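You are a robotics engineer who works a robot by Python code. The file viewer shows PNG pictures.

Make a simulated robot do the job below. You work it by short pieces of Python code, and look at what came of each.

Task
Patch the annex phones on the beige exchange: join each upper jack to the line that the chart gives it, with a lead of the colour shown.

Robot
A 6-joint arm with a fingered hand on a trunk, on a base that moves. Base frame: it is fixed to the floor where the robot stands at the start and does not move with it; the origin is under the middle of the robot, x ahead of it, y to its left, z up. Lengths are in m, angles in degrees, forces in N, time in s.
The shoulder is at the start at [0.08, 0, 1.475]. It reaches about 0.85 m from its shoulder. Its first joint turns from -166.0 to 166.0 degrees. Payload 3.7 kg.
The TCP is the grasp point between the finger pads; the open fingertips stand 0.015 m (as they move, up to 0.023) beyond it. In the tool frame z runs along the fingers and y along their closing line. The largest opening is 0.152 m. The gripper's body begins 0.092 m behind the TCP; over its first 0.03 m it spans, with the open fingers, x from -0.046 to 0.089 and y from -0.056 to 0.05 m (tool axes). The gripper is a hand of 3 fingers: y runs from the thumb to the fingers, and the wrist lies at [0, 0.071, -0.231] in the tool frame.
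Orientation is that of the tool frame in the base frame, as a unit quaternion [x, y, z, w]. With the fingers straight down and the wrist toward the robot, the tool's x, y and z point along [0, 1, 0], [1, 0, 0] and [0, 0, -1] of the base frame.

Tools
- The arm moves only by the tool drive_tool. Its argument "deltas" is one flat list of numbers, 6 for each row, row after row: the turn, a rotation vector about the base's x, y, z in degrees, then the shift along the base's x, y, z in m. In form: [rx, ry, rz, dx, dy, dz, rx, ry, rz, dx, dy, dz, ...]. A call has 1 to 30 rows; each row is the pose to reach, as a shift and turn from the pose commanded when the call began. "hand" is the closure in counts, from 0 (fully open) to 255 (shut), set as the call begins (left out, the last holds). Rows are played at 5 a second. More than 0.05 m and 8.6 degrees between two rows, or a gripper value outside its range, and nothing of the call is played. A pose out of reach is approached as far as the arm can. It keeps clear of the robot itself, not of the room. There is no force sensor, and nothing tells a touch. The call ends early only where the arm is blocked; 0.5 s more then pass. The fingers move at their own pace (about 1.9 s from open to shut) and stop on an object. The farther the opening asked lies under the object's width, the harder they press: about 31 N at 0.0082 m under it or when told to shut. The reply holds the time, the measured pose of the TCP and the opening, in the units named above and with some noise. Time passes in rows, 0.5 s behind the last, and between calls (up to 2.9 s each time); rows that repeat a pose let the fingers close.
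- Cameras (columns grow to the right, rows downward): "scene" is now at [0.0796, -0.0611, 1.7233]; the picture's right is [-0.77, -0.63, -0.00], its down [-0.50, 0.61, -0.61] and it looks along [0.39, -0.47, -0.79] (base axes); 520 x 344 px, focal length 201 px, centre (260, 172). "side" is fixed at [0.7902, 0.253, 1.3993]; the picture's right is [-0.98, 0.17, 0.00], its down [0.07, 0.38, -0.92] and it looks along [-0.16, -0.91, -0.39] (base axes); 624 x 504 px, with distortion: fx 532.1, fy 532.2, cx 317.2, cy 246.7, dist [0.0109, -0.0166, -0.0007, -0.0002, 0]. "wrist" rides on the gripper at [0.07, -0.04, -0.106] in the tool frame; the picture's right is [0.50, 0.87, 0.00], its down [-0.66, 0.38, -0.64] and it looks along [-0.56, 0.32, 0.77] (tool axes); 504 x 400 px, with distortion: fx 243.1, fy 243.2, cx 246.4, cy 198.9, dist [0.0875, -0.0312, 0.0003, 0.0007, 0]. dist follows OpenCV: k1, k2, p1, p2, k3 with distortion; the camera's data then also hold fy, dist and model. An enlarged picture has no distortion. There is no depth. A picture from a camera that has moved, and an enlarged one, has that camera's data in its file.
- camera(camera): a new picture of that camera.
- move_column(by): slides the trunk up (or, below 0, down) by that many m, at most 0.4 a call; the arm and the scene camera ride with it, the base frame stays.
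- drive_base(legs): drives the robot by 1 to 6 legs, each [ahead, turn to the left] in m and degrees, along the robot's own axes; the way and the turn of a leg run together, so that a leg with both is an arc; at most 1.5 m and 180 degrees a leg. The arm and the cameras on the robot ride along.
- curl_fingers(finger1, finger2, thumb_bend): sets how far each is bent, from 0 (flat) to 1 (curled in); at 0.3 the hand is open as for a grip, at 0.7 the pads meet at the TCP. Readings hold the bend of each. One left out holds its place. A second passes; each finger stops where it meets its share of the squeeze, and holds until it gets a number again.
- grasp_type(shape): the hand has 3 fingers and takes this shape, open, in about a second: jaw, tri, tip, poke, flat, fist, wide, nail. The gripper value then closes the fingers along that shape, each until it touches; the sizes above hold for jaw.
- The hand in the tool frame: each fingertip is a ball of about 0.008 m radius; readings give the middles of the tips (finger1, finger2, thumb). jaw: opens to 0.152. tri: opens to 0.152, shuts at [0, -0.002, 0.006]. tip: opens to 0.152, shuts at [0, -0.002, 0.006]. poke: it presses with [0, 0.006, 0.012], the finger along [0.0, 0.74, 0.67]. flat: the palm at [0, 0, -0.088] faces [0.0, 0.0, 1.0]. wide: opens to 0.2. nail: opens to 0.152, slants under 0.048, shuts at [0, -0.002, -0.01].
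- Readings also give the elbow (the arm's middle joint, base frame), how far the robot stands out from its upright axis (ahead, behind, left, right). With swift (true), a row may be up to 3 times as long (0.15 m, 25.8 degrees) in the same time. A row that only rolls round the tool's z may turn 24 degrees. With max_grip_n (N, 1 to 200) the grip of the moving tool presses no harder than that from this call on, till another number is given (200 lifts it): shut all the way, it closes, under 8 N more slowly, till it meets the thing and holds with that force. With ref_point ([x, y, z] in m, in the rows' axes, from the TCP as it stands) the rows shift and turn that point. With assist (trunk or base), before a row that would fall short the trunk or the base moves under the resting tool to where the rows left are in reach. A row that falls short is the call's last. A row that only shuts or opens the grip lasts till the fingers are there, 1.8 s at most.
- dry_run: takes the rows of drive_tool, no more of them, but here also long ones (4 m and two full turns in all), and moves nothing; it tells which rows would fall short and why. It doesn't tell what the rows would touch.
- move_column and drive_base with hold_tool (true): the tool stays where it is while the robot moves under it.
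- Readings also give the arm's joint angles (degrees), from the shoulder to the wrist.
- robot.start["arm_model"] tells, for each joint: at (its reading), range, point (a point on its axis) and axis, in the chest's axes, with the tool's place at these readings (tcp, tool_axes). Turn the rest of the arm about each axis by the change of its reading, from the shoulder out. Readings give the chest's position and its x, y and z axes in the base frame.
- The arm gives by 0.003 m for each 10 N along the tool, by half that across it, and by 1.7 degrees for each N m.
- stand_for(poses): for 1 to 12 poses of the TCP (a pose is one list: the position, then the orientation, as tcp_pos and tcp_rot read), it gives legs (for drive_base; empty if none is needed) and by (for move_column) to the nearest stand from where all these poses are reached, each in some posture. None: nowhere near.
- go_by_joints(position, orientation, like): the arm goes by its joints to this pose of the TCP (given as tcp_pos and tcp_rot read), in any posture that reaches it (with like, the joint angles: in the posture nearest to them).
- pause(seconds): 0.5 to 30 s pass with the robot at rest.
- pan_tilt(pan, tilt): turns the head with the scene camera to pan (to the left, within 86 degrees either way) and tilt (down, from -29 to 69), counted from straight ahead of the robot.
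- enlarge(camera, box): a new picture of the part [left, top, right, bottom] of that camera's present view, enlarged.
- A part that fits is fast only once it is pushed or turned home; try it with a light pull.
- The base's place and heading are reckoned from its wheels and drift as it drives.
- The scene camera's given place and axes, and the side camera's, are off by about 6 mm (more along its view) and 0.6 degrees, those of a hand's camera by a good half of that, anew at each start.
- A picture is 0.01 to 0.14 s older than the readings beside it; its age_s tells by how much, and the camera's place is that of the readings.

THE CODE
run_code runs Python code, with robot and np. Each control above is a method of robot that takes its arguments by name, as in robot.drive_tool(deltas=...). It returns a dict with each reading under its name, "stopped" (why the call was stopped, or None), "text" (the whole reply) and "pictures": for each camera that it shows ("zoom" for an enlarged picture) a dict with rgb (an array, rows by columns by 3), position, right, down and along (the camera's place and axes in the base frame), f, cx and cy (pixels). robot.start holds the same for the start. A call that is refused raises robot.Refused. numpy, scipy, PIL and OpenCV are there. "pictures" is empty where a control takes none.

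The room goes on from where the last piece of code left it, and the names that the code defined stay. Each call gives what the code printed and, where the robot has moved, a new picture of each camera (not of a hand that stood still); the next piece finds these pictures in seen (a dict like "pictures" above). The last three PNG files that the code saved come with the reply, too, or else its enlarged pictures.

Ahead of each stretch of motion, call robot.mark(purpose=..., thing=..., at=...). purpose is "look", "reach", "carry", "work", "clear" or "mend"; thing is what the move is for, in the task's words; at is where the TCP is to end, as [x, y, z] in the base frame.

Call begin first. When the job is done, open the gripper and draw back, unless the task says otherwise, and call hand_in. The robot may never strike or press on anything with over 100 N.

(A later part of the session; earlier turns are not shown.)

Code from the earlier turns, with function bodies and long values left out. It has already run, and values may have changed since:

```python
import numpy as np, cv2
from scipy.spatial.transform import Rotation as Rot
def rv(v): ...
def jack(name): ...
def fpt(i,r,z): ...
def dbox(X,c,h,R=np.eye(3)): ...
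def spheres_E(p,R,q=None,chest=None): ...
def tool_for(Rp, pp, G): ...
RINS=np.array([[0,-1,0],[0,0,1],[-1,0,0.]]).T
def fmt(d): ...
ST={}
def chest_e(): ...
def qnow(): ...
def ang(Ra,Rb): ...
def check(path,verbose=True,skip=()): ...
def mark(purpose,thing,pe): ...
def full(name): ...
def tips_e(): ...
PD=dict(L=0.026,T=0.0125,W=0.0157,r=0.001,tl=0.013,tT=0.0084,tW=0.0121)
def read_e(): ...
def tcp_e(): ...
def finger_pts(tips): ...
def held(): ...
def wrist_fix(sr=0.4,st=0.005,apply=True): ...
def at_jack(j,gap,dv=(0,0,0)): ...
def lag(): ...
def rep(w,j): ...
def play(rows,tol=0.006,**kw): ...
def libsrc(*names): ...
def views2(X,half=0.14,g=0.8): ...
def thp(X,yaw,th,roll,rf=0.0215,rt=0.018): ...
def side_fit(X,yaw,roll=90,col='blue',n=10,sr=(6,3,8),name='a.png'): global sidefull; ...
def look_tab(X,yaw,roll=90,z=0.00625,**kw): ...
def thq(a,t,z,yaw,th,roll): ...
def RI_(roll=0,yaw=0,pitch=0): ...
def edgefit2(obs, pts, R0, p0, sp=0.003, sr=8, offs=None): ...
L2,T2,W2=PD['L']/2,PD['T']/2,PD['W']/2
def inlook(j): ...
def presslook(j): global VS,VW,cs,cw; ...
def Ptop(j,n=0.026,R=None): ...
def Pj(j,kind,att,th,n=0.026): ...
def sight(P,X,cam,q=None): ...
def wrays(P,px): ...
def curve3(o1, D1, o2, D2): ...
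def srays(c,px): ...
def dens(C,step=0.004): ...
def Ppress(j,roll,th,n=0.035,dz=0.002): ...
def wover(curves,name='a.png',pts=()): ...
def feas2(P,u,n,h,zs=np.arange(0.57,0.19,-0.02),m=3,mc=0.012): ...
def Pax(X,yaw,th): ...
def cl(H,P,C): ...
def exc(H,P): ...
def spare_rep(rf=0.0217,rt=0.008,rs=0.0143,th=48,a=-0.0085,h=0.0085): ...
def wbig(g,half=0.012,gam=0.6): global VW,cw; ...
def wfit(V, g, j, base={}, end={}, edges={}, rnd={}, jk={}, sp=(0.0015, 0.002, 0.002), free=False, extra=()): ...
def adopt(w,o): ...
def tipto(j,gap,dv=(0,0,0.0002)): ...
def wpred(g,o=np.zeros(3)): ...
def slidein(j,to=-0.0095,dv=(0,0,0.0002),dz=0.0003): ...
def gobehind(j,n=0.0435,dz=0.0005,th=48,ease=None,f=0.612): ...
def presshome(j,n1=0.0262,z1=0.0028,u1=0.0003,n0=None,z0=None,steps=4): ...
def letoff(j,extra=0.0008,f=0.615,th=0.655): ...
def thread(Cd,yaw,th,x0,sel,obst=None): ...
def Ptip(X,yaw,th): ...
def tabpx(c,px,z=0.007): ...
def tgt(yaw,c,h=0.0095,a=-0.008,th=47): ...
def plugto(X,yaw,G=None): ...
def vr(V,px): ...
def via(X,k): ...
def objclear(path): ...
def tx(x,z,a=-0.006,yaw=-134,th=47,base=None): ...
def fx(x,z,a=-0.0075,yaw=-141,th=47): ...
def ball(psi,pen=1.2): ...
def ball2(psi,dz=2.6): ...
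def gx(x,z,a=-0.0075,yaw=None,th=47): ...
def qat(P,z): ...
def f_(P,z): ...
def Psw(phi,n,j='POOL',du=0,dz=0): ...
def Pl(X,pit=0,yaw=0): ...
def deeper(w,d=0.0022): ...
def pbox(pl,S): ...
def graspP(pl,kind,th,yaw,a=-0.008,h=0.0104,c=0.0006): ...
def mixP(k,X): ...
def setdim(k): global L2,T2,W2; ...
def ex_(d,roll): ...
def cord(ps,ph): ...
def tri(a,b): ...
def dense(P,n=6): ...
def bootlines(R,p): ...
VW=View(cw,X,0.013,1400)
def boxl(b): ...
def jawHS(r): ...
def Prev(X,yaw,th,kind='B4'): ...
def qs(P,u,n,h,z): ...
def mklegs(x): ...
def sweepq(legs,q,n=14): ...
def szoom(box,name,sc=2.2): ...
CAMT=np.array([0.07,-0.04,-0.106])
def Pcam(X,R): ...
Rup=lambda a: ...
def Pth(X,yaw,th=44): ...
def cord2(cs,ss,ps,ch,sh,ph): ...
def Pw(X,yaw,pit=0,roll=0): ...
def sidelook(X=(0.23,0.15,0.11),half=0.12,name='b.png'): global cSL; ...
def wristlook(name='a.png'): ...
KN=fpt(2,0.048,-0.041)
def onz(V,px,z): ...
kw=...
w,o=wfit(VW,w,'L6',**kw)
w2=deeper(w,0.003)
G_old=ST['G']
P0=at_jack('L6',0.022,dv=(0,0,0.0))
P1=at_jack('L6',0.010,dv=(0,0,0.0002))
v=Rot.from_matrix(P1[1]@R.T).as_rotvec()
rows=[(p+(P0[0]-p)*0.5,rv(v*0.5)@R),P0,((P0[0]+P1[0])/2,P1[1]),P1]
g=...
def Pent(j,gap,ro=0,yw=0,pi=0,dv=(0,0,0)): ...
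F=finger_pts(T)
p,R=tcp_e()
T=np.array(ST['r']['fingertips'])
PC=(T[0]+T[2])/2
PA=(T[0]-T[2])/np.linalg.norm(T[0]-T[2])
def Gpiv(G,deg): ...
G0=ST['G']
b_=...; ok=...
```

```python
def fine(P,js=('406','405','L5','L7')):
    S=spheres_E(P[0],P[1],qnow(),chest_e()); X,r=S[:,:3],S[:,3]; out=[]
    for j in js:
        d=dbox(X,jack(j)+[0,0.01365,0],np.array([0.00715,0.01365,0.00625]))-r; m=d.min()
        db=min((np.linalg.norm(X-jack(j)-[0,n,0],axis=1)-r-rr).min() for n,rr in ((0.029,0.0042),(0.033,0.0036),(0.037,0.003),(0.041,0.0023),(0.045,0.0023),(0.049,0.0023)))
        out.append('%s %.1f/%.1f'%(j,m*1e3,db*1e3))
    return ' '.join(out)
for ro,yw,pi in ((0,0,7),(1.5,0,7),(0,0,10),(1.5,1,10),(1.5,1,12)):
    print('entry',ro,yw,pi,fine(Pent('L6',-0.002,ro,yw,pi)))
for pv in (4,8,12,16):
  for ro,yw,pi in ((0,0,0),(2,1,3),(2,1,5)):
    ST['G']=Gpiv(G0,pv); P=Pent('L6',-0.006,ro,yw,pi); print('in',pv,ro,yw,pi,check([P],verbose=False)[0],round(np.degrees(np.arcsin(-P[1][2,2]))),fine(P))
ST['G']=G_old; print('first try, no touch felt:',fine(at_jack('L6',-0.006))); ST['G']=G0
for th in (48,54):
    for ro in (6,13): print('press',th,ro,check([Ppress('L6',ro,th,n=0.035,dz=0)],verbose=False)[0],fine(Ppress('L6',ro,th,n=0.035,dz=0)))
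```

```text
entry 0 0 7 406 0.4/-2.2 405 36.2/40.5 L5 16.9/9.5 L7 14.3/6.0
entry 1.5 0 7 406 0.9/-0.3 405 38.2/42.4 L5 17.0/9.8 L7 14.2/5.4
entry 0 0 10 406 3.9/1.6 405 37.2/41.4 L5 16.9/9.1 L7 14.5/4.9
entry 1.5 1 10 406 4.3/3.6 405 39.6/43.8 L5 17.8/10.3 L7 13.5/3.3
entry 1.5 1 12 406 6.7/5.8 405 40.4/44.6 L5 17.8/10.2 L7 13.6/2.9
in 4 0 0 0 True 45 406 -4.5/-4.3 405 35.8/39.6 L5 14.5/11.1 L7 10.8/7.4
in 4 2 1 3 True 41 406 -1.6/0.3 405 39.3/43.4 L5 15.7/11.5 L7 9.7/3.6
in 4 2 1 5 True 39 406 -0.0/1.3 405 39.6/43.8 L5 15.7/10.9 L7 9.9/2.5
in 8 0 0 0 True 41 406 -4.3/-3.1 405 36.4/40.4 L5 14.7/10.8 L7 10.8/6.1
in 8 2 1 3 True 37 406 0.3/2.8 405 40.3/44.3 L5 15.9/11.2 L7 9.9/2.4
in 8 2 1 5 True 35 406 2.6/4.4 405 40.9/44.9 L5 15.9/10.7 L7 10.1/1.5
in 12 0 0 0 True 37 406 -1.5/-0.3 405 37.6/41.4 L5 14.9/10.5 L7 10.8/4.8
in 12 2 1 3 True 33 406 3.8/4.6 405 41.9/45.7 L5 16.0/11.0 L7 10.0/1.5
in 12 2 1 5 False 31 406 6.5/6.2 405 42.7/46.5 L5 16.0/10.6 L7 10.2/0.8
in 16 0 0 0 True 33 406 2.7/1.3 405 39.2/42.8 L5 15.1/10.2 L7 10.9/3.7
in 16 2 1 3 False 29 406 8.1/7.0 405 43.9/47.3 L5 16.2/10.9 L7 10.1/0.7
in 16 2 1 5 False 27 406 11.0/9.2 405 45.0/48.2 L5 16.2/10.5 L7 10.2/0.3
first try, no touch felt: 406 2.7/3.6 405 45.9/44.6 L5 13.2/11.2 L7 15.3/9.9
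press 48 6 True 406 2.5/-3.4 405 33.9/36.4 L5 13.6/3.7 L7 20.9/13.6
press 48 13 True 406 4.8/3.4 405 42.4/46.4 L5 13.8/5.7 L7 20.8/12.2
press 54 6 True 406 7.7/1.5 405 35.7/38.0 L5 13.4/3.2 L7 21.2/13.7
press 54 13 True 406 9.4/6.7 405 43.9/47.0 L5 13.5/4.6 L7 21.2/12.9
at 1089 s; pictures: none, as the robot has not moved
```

```python
p,R=tcp_e(); ENT=(1.2,1,10); P0=Pent('L6',0.021,*ENT); P1=Pent('L6',0.008,*ENT,dv=(0,0,0.0002))
v=Rot.from_matrix(P1[1]@R.T).as_rotvec(); rows=[(p+(P0[0]-p)*k,rv(v*k)@R) for k in (0.25,0.55,0.85)]+[((P0[0]*0.7+P1[0]*0.3),P1[1]),((P0[0]*0.25+P1[0]*0.75),P1[1]),P1]; ok,b_=check(rows); print(fine(rows[2]),fine(P1))
if ok:
    mark('carry',ST['what']+' to jack L6',P1[0]); play(rows); lag()
    wrist_fix(sr=0.4,st=0.004); g=held(); rep(g,'L6'); wbig(g,half=0.018)
    sidelook((0.22,0.05,0.06),0.06,'b.png')
```

```text
ok qmin [ -6.  15.  79. -34. -87. -34.] qmax [ -4.  17.  85. -24. -75. -32.] end [ -6.  17.  79. -34. -75. -34.] jump 4.5 {'table': 51, 'exch': 21, 'chart': 127, 'plugs': 4}
406 22.2/9.9 405 49.3/47.6 L5 32.9/22.1 L7 29.5/18.4 406 10.9/5.4 405 41.7/44.7 L5 23.7/14.0 L7 20.4/8.4
lag mm [0.3 1.  1. ] rot [-0.3  0.2 -0.2] tips [[0.0171, 0.0097, 0.0071], [-0.0137, 0.0079, 0.0066], [0.0002, -0.011, 0.0067]]
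face: n 4 inl 4 med 0.2 rot [-0.03 -0.01  0.03] shift mm [-0.25  0.71 -0.  ]
   tip-jack [-0.16  8.71  0.28] angles [ 1.2  1.  10. ]
at 1091 s; pictures: scene, wrist, side, a.png, b.png
```

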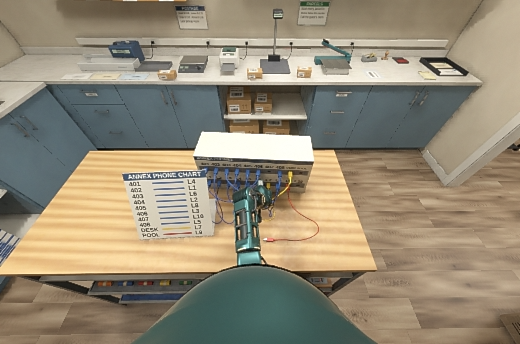

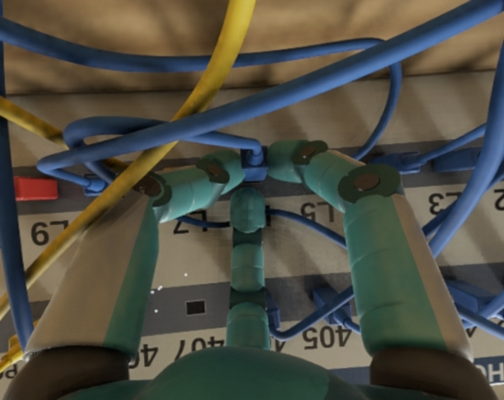

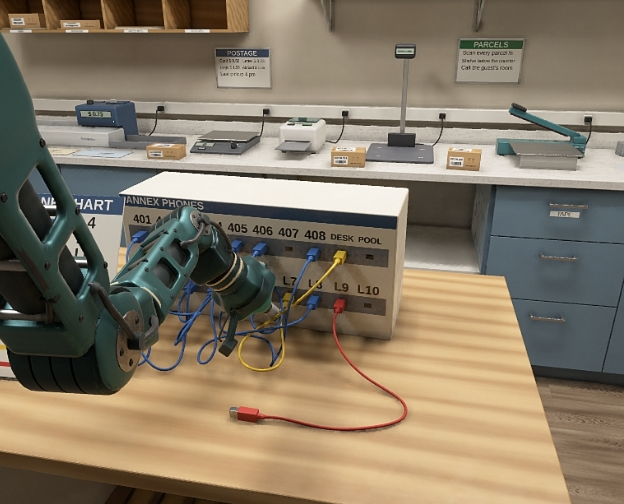

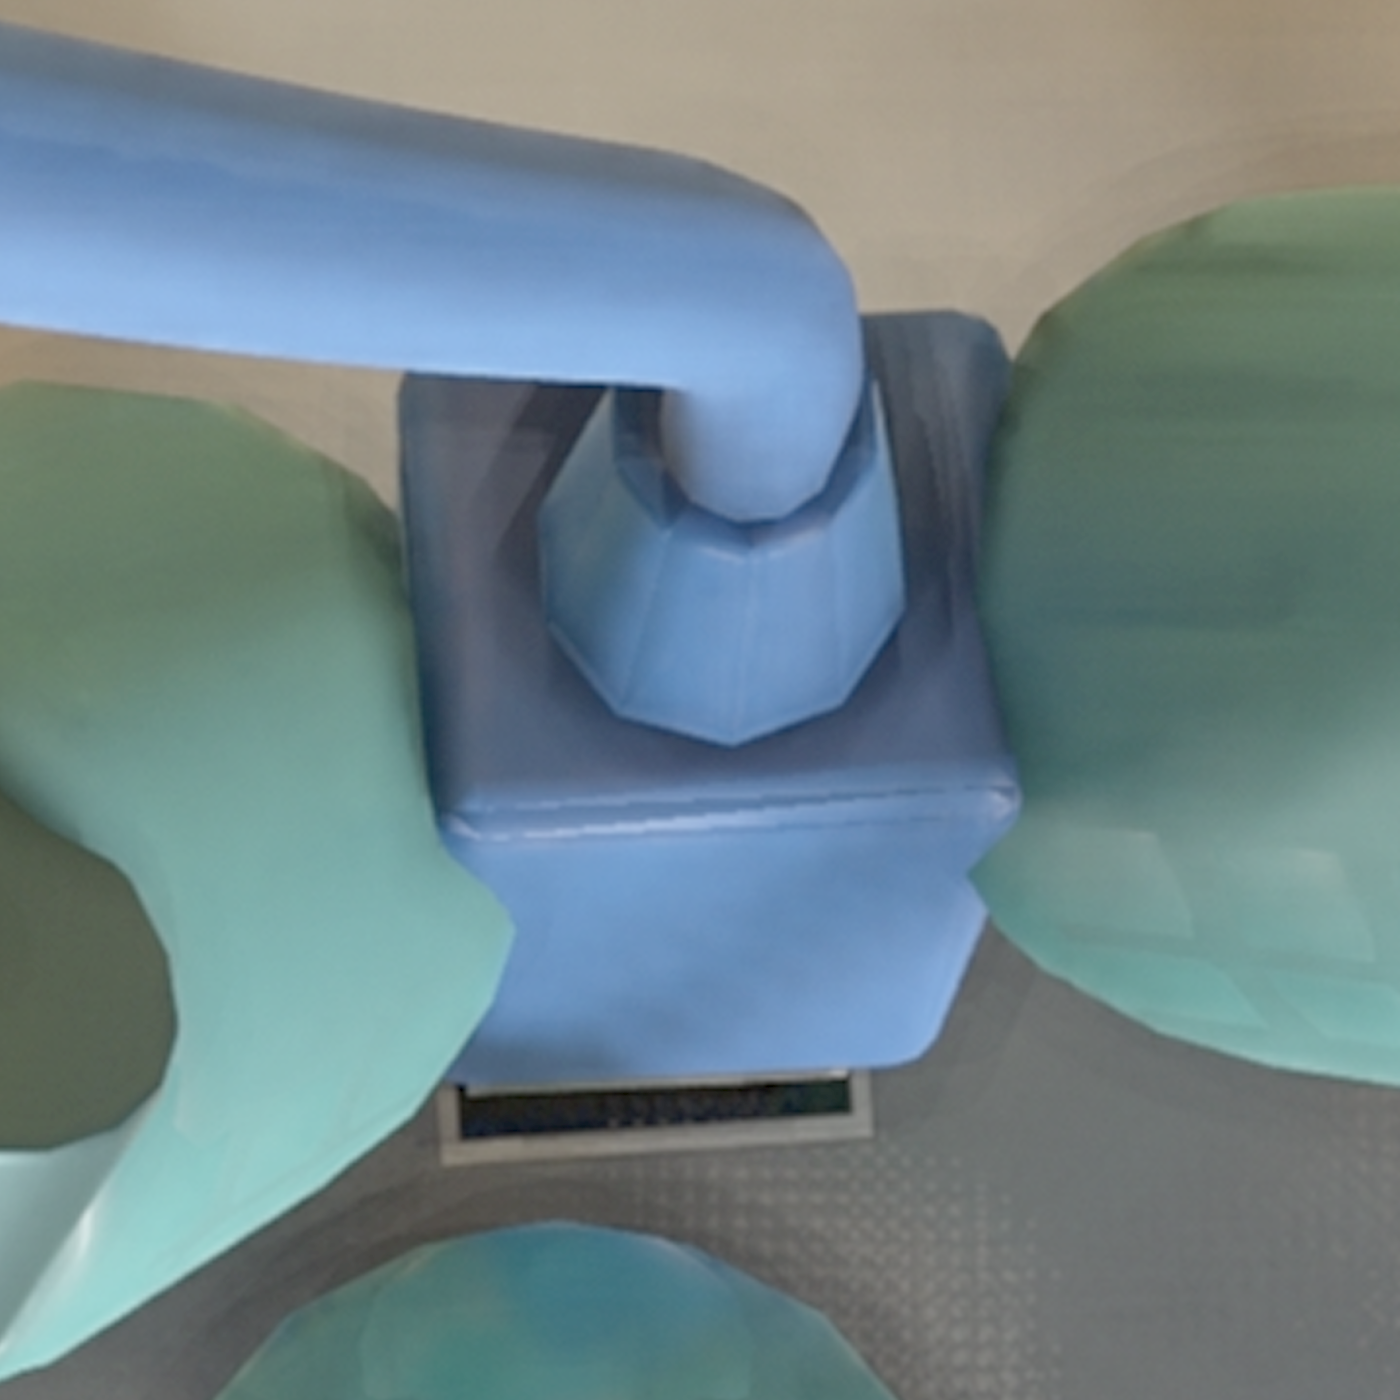

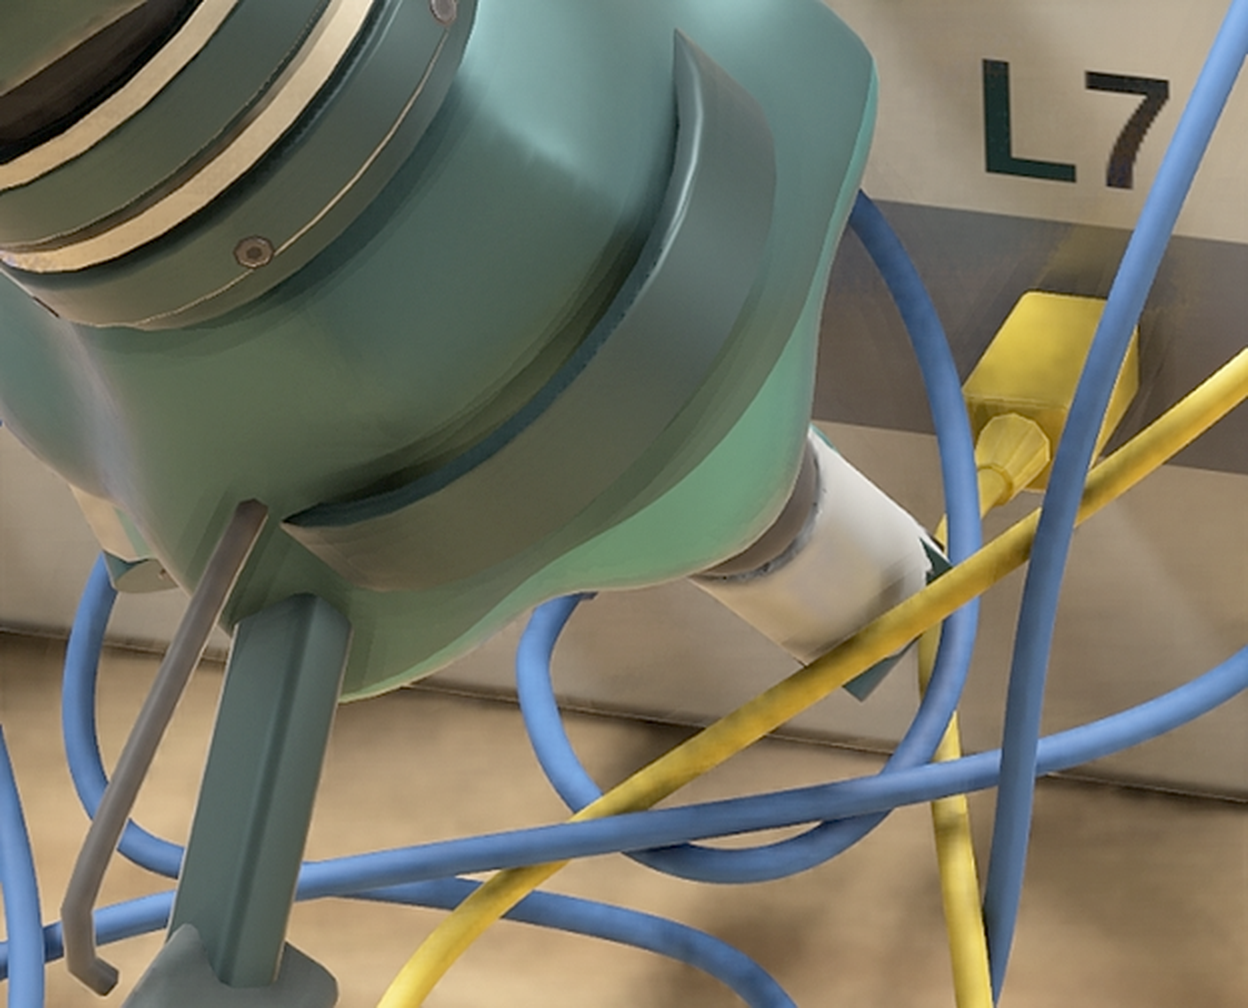

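```python
kw=dict(base={0:(733,745),1:(620,715),2:(548,622),3:(540,515),-1:(843,705),-2:(906,610)},end={0:(750,560),1:(672,530),2:(618,462),-1:(832,525),-2:(877,452),-3:(875,375)},edges={'--0':[(870,314),(940,311)],'++0':[(500,1080),(880,1066)],'-0+':[(398,410),(400,500)],'0+-':[(983,920),(945,1020)]},jk={(-1,1,1):(443,1167),(-1,1,0):(462,1140),(1,1,1):(873,1136),(1,1,0):(850,1115)},sp=(0.005,0.003,0.003))
w,o=wfit(VW,g,'L6',**kw); w2=deeper(w,0.003); rep(w2,'L6')
tc=lambda w,s:w[1]+w[0]@[L2+PD['tl'],PD['tT']/2,s*PD['tW']/2]
for ww in (w,w2): print('tip top corners px',VW.proj(np.array([tc(ww,1)-o,tc(ww,-1)-o])).round().tolist(),'seen (467,1095),(848,1080)')
adopt(w2,o); G0=ST['G']; p,R=tcp_e(); ENT=(1.0,1,10); P1=Pent('L6',0.0022,*ENT,dv=(0,0,0.0001)); print((P1[0]-p)*1e3,ang(P1[1],R),fine(P1))
rows=[(p+(P1[0]-p)*0.6,P1[1]),P1]
if check(rows)[0]:
    play(rows); lag(); wrist_fix(sr=0.4,st=0.004); g=held(); rep(g,'L6'); wbig(g,half=0.018)
```

```text
res [-0.9, 0.6, -0.8, 0.4, -1.2, 1.8, -0.4, 0.0, -1.3, 0.7, -1.3, 1.0, 0.9, -2.4, -0.4, 0.1, -0.3, 1.3, 0.1, -0.3, 0.4, 1.2, -0.5, -0.3, -1.7, -1.6, 0.7, -0.2, 1.7, 2.6, 0.9, -1.0, -0.3, -0.5, -0.0, 0.8, -0.0, -0.4, 0.1, 0.0]
cam off [-0.2  -0.03 -0.03] boot [4.33 2.91 9.92] sd [0.3 0.1 0.1 0.6 0.2 0.1]
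   tip-jack [-0.76 12.34  0.15] angles [1.7 1.  9.2]
   pinch in plug [[-7.2, 1.1, -13.4], [-3.8, 2.9, 13.1]]
   tip-jack [-0.52  9.37 -0.19] angles [1.7 1.  9.2]
tip top corners px [[460.0, 1109.0], [852.0, 1092.0]] seen (467,1095),(848,1080)
tip top corners px [[464.0, 1102.0], [849.0, 1085.0]] seen (467,1095),(848,1080)
[ 0.6616 -7.0634 -0.1421] 1.0809967512804184 406 6.7/3.6 405 39.1/43.0 L5 20.0/10.9 L7 16.0/5.9
ok qmin [ -6.  17.  77. -35. -74. -33.] qmax [ -6.  18.  78. -35. -74. -33.] end [ -6.  18.  77. -35. -74. -33.] jump 1.2 {'table': 50, 'exch': 14, 'chart': 122, 'plugs': 2}
lag mm [-1.1 -0.6 -0.8] rot [ 0.  -0.2 -0. ] tips [[0.0171, 0.0097, 0.0071], [-0.0137, 0.0079, 0.0066], [0.0002, -0.011, 0.0067]]
   tip-jack [-0.   2.2  0.1] angles [ 1.  1. 10.]
at 1092 s; pictures: scene, wrist, side, a.png
```

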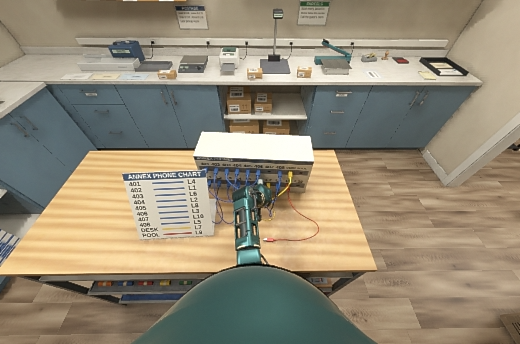

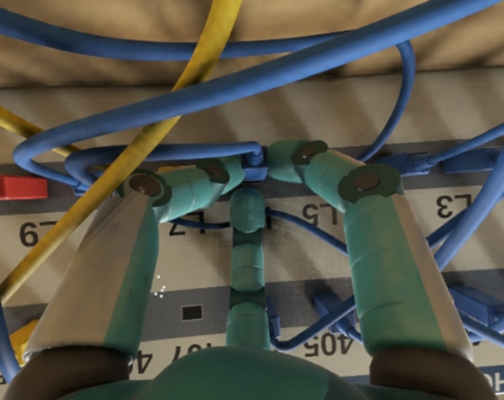

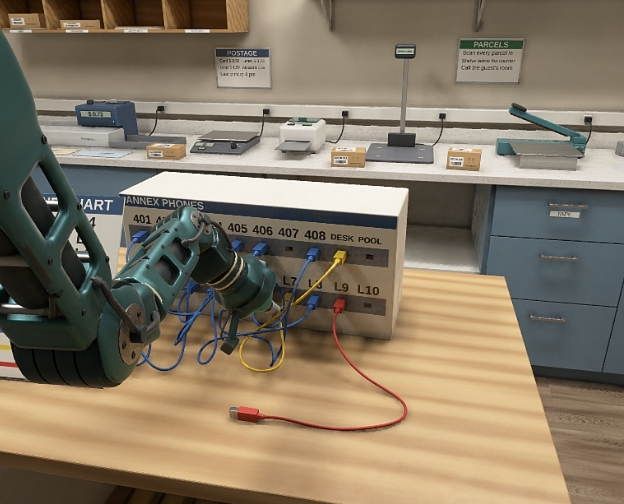

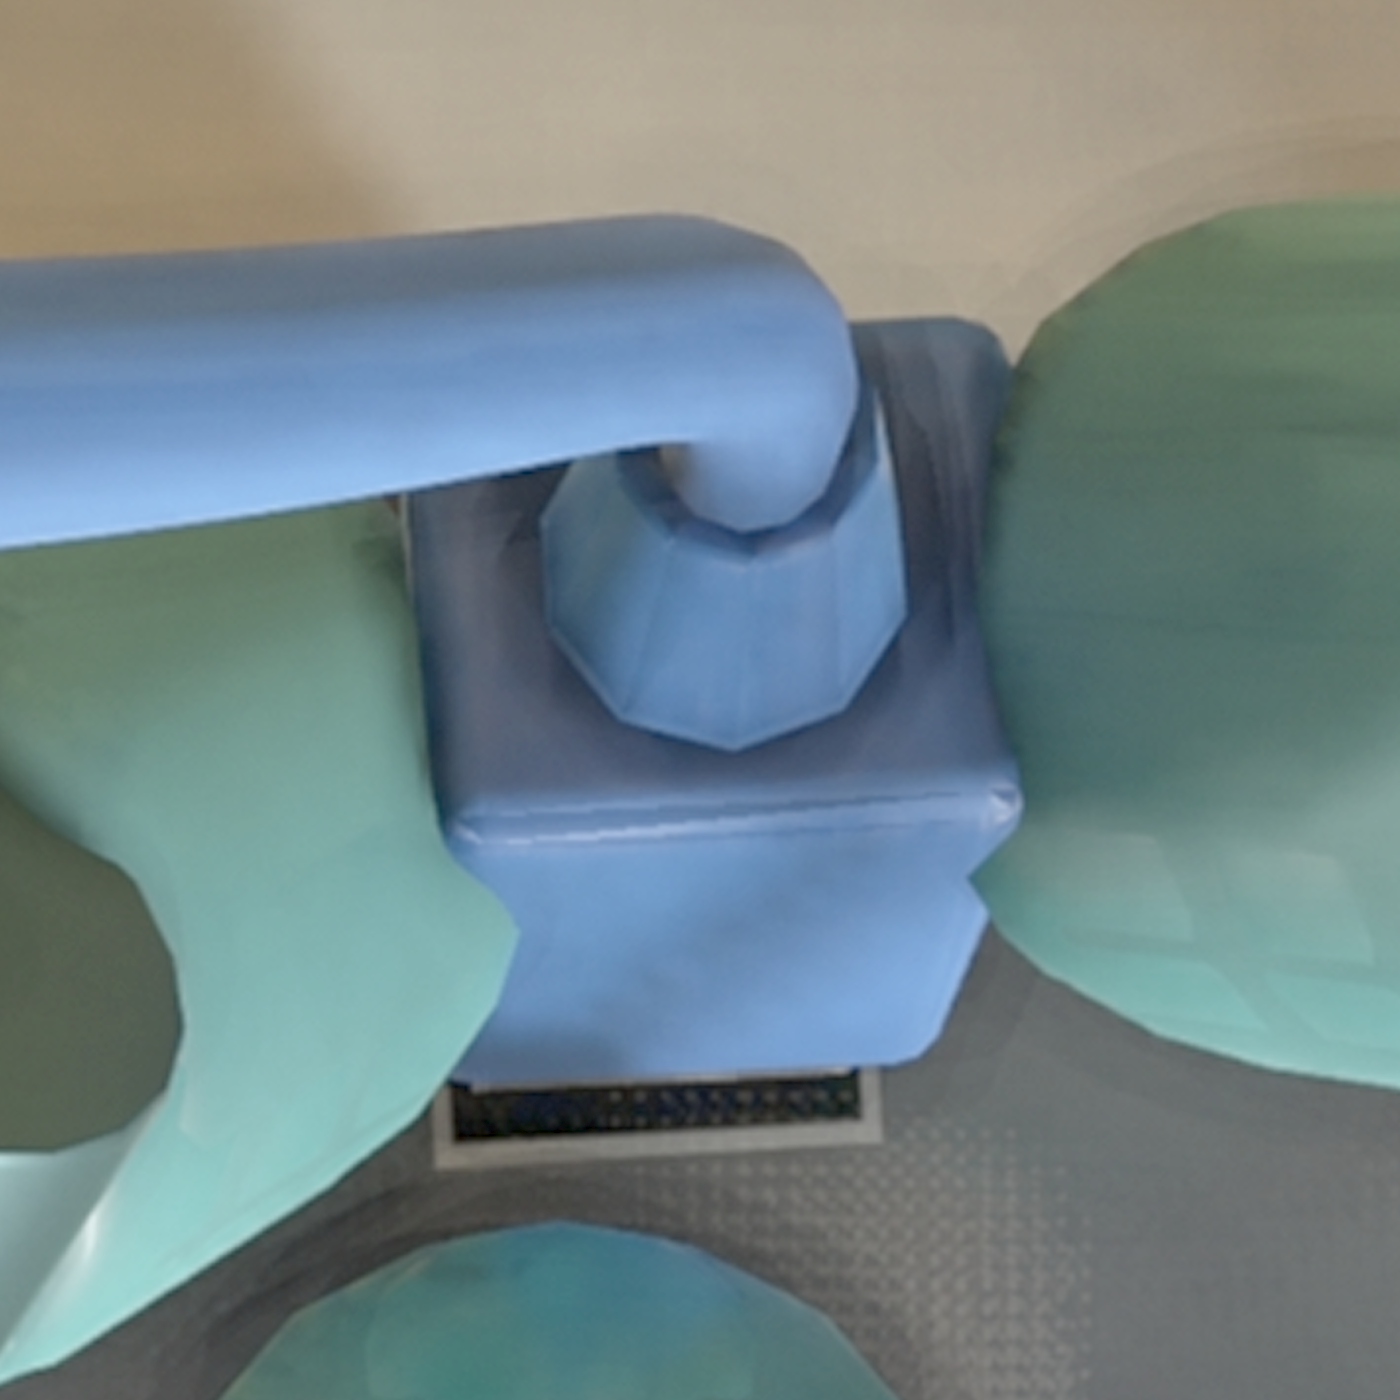

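```python
def tipgap(V,j,tl,tr,jl,jr,gap):
    # tip top corners and jack inner top corners (px) -> offsets of the tip centre in mm
    P=lambda px,n:(lambda o_,d_:np.ravel(o_)+np.ravel(d_)*(n-np.ravel(o_)[1])/np.ravel(d_)[1])(*V.ray(*px))
    a,b,c,d=P(tl,gap),P(tr,gap),P(jl,0),P(jr,0); du=(a[0]+b[0]-c[0]-d[0])/2; top=(c[2]+d[2]-a[2]-b[2])/2
    print('du %.2f top gap %.2f tip width %.2f jack width %.2f roll %.1f'%(du*1e3,top*1e3,(b-a)[0]*1e3,(d-c)[0]*1e3,np.degrees((b-a)[2]/(b-a)[0]-(d-c)[2]/(d-c)[0]))); return du,top
du,top=tipgap(VW,'L6',(472,1091),(846,1074),(455,1143),(862,1120),0.003)
p,R=tcp_e(); e=np.array([-du,-0.0008,top-0.0003]); play([(p+e,R),(p+e,R)]); lag(); g=held(); wbig(g,half=0.018)
```

```text
du -0.11 top gap 1.44 tip width 11.66 jack width 12.93 roll 0.6
lag mm [ 0.2 -0.5 -0.2] rot [-0.1 -0.2 -0.1] tips [[0.0171, 0.0097, 0.0071], [-0.0137, 0.0079, 0.0066], [0.0002, -0.011, 0.0067]]
at 1092 s; pictures: scene, wrist, side, a.png
```

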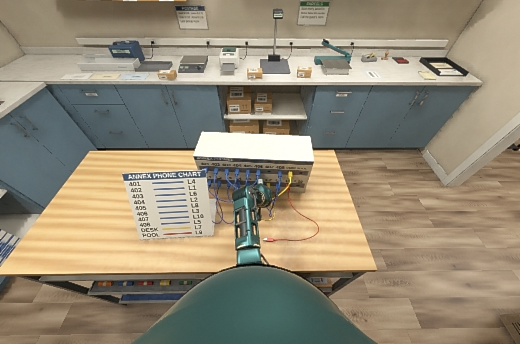

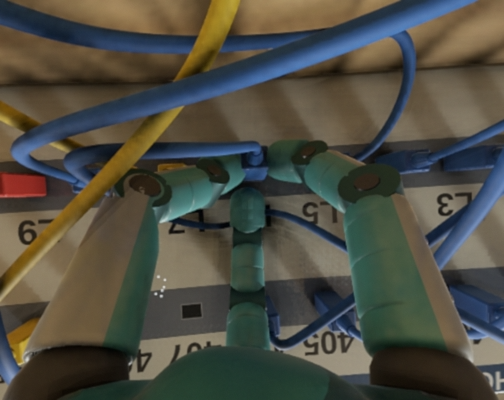

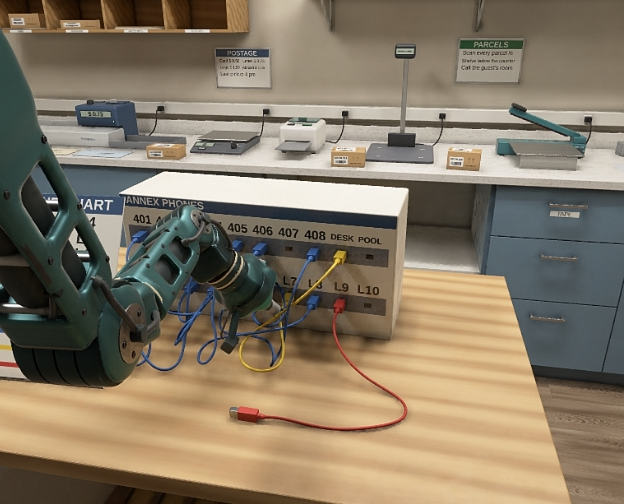

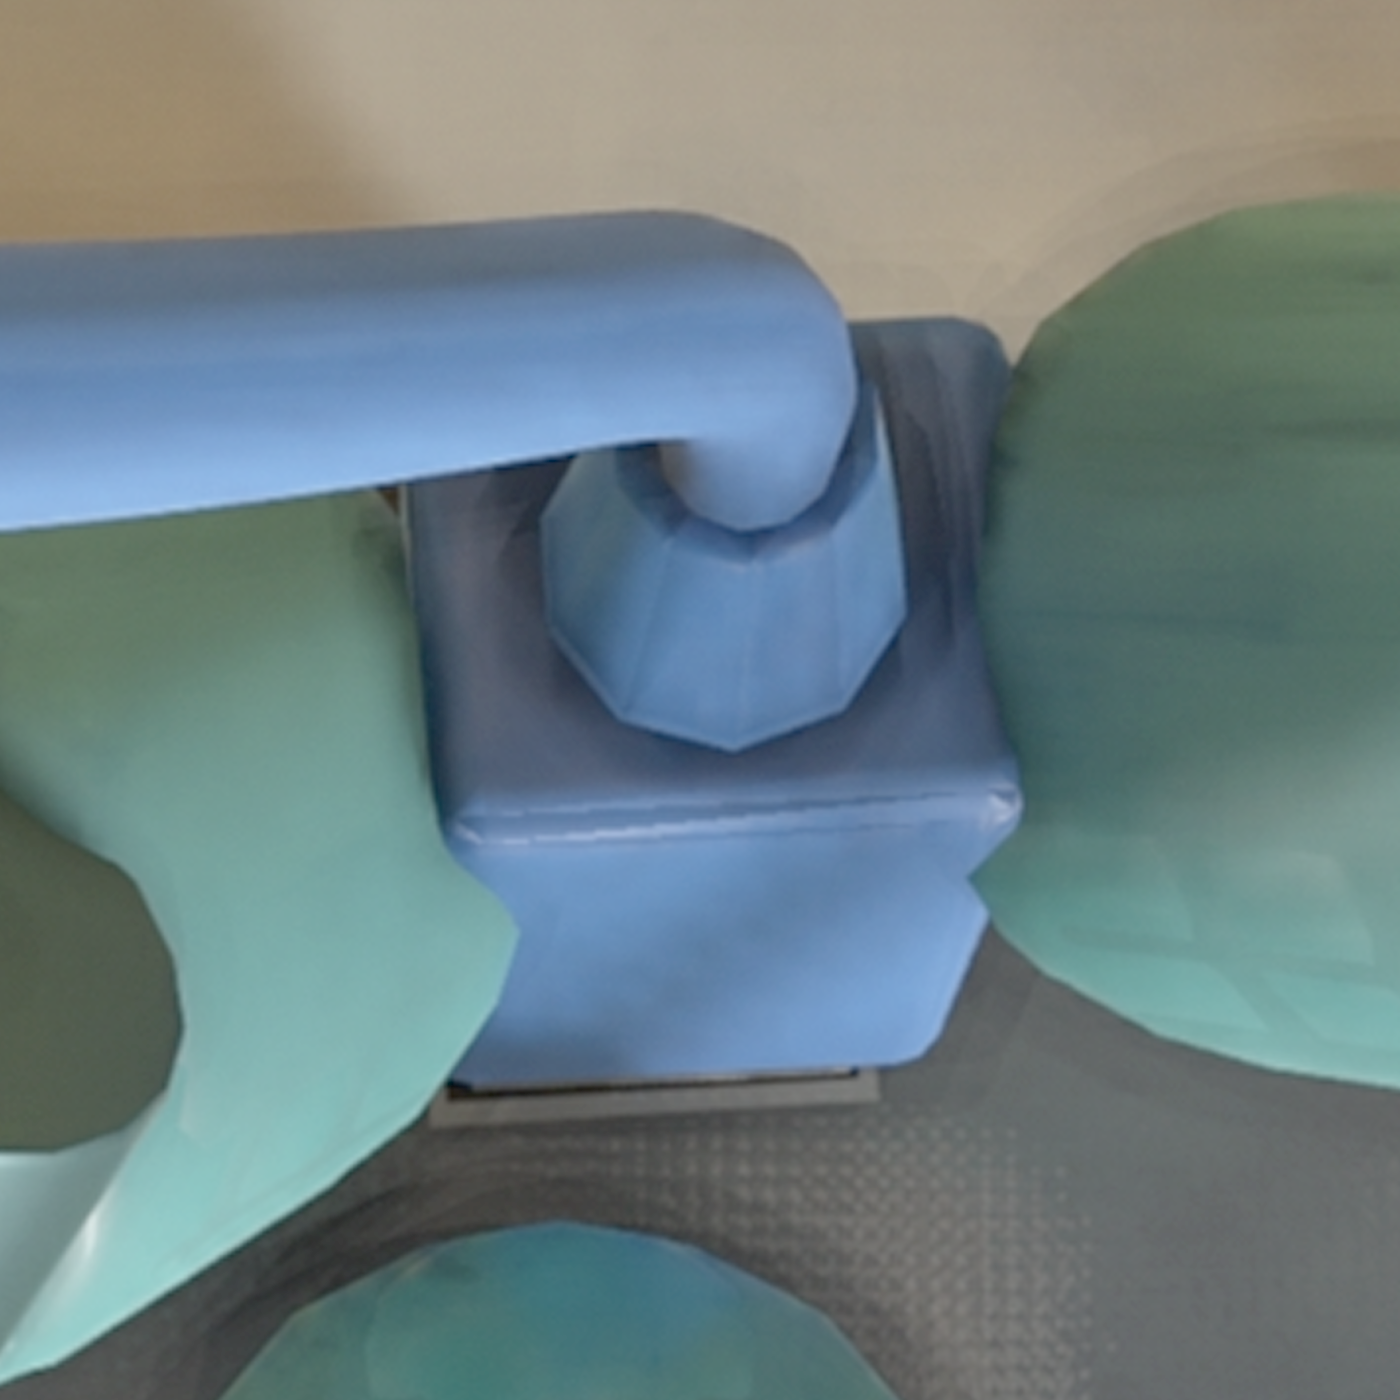

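```python
p,R=tcp_e(); mark('work',ST['what']+': insert in L6',p+[0,-0.01,0.004]); e=np.array([-0.0002,0,-0.0002])
play([(p+e+[0,-0.0005,0],R),(p+e+[0,-0.0025,0],R),(p+e+[0,-0.0044,0.0001],R)],tol=0.012); lag()
d=read_e()[0][1]-tcp_e()[0][1]; print('held back',d*1e3)
if d<0.0016:
    p,R=tcp_e(); c0=p+R@PC; rows=[]
    for dz,dn,pi in ((0.0013,0.0004,0.7),(0.0027,0.0012,1.6),(0.0038,0.0026,2.5),(0.0043,0.0042,3),(0.0044,0.0056,3)):
        Rs=rv([np.radians(-pi),0,0])@R; rows.append((c0+[0,-dn,dz]-Rs@PC,Rs))
    print(fine(rows[-1]))
    if check(rows)[0]: play(rows,tol=0.012); lag()
cmd0=ST['cmd']; ST['cmd']=(cmd0[0]+[0,read_e()[0][1]-cmd0[0][1],0],cmd0[1]); g=(RINS,jack('L6')+[0,0.0205,-0.001]); wbig(g,half=0.018); ST['act']=ST['cmd']; ST['cmd']=cmd0
sidelook((0.22,0.05,0.06),0.06,'b.png')
```

```text
lag mm [0.7 1.2 0. ] rot [ 0.1 -0.   0. ] tips [[0.018, 0.0099, 0.0073], [-0.0137, 0.0079, 0.0066], [0.0002, -0.011, 0.0067]]
held back 1.2320027796217796
406 -1.7/-0.3 405 36.8/40.7 L5 13.8/9.6 L7 7.9/3.2
ok qmin [ -6.  18.  76. -37. -73. -32.] qmax [ -6.  19.  76. -36. -71. -30.] end [ -6.  18.  76. -37. -71. -30.] jump 1.0 {'table': 53, 'exch': 5, 'chart': 120, 'plugs': -4}
lag mm [-1.1  3.2 -1. ] rot [ 0.2  0.3 -0.3] tips [[0.018, 0.0099, 0.0073], [-0.0137, 0.0079, 0.0066], [0.0002, -0.011, 0.0067]]
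at 1095 s; pictures: scene, wrist, side, a.png, b.png
```

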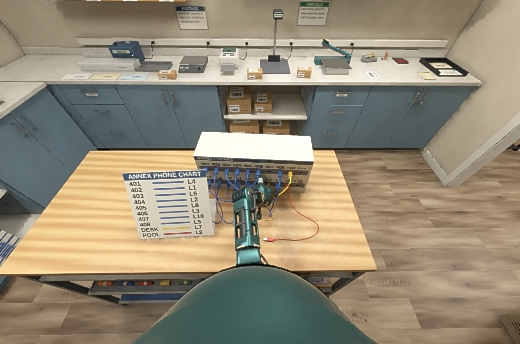

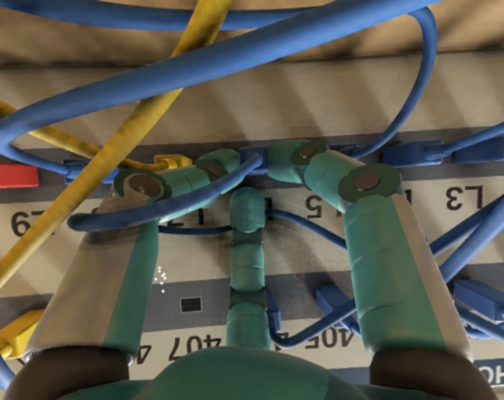

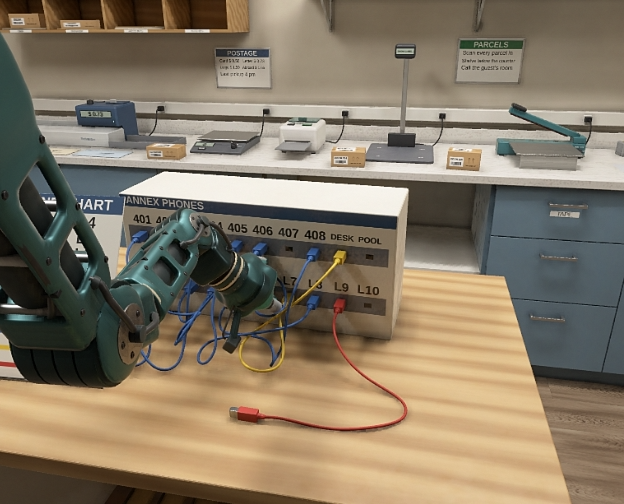

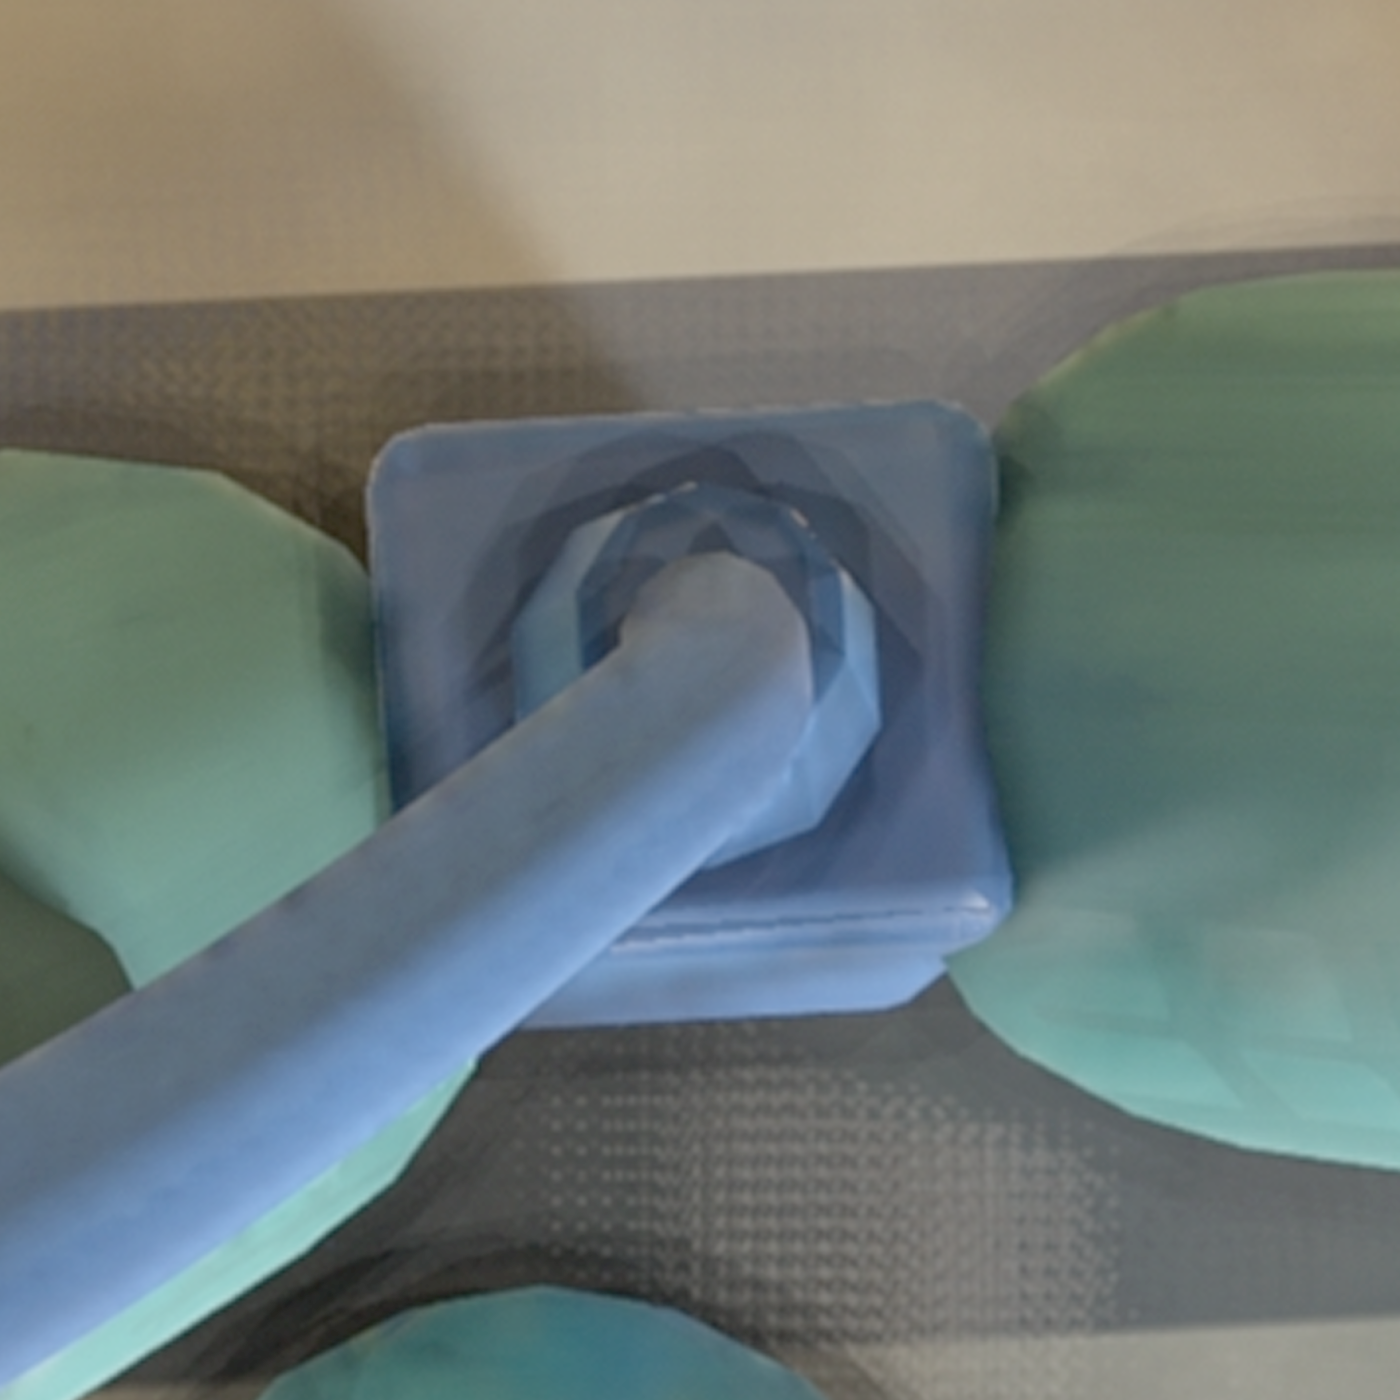

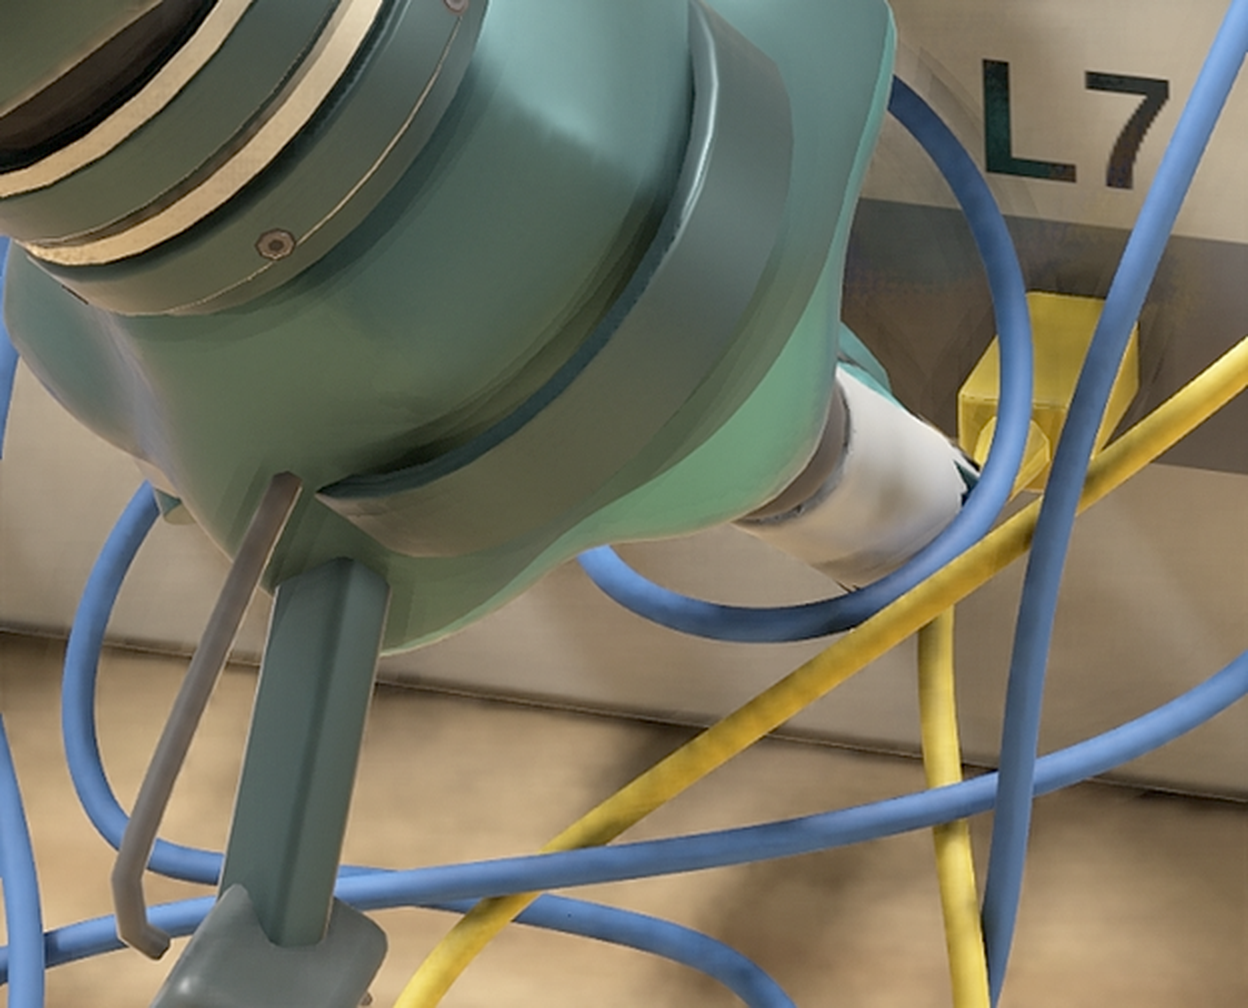

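```python
kw=dict(base={-1:(815,828),-2:(880,722),-3:(872,610),3:(515,632)},end={-2:(845,655),-3:(838,565),-4:(785,505),5:(700,485),4:(620,520),3:(580,588)},edges={'--0':[(430,423),(920,400)],'++0':[(540,1028),(880,1010)],'-0+':[(366,490),(372,570)]},sp=(0.005,0.003,0.003))
cmd0=ST['cmd']; ST['cmd']=ST['act']
w,o=wfit(VW,g,'L6',**kw); w2=deeper(w,0.003); rep(w2,'L6'); print(((tips_e()+o-w2[1])@w2[0]*1e3).round(1).tolist()); print(fine(ST['act'])); p,R=tcp_e(); T=np.array(ST['r']['fingertips']); F=finger_pts(T); print('thumb',[((p+R@fpt(2,*x))*1e3).round().tolist() for x in F[2]])
cW=full('wrist'); ST['cmd']=cmd0
Cc=cord2(cSL,2,[(590,555),(640,600),(720,625),(800,622),(880,595),(950,540),(1005,460),(1018,350),(995,230),(945,135),(895,90)],cW,1,[(255,160),(235,180),(200,197),(160,210),(110,218),(80,222),(75,226),(100,229),(160,232),(200,231),(230,229)])
print((np.array(Cc)[:,:3]*1e3).round().tolist()); wristlook('a.png')
```

```text
res [-0.1, -0.2, -0.6, 1.8, -0.2, -0.2, -1.8, -0.1, -0.4, 0.4, 0.2, 1.9, -0.1, -0.1, 0.7, -0.6, 0.9, -1.7, -0.9, -0.3, 1.3, -1.8, 0.6, -0.7, 1.1, 0.7]
cam off [ 0.01 -0.03 -0.01] boot [4.34 2.88 9.93] sd [0.2 0.2 0.1 0.6 0.3 0.3]
   tip-jack [ 0.32 -0.95  1.5 ] angles [-0.2  2.5  2.8]
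   pinch in plug [[-5.3, 0.6, -14.2], [-2.7, 3.2, 13.0]]
   tip-jack [ 0.57 -3.93  1.33] angles [-0.2  2.5  2.8]
[[-8.2, 0.9, -14.1], [7.4, 21.2, 4.8], [-5.7, 3.5, 13.1]]
406 0.5/-0.0 405 37.3/41.0 L5 15.4/10.4 L7 10.5/3.9
thumb [[183.0, 111.0, 109.0], [178.0, 75.0, 77.0], [197.0, 45.0, 69.0], [211.0, 28.0, 66.0]]
[[204.0, 100.0, 83.0], [200.0, 97.0, 76.0], [188.0, 103.0, 78.0], [179.0, 101.0, 79.0], [172.0, 96.0, 80.0], [167.0, 86.0, 82.0], [166.0, 67.0, 83.0], [172.0, 44.0, 84.0], [186.0, 12.0, 83.0], [204.0, -24.0, 76.0], [223.0, -57.0, 65.0]]
at 1095 s; pictures: a.png
```

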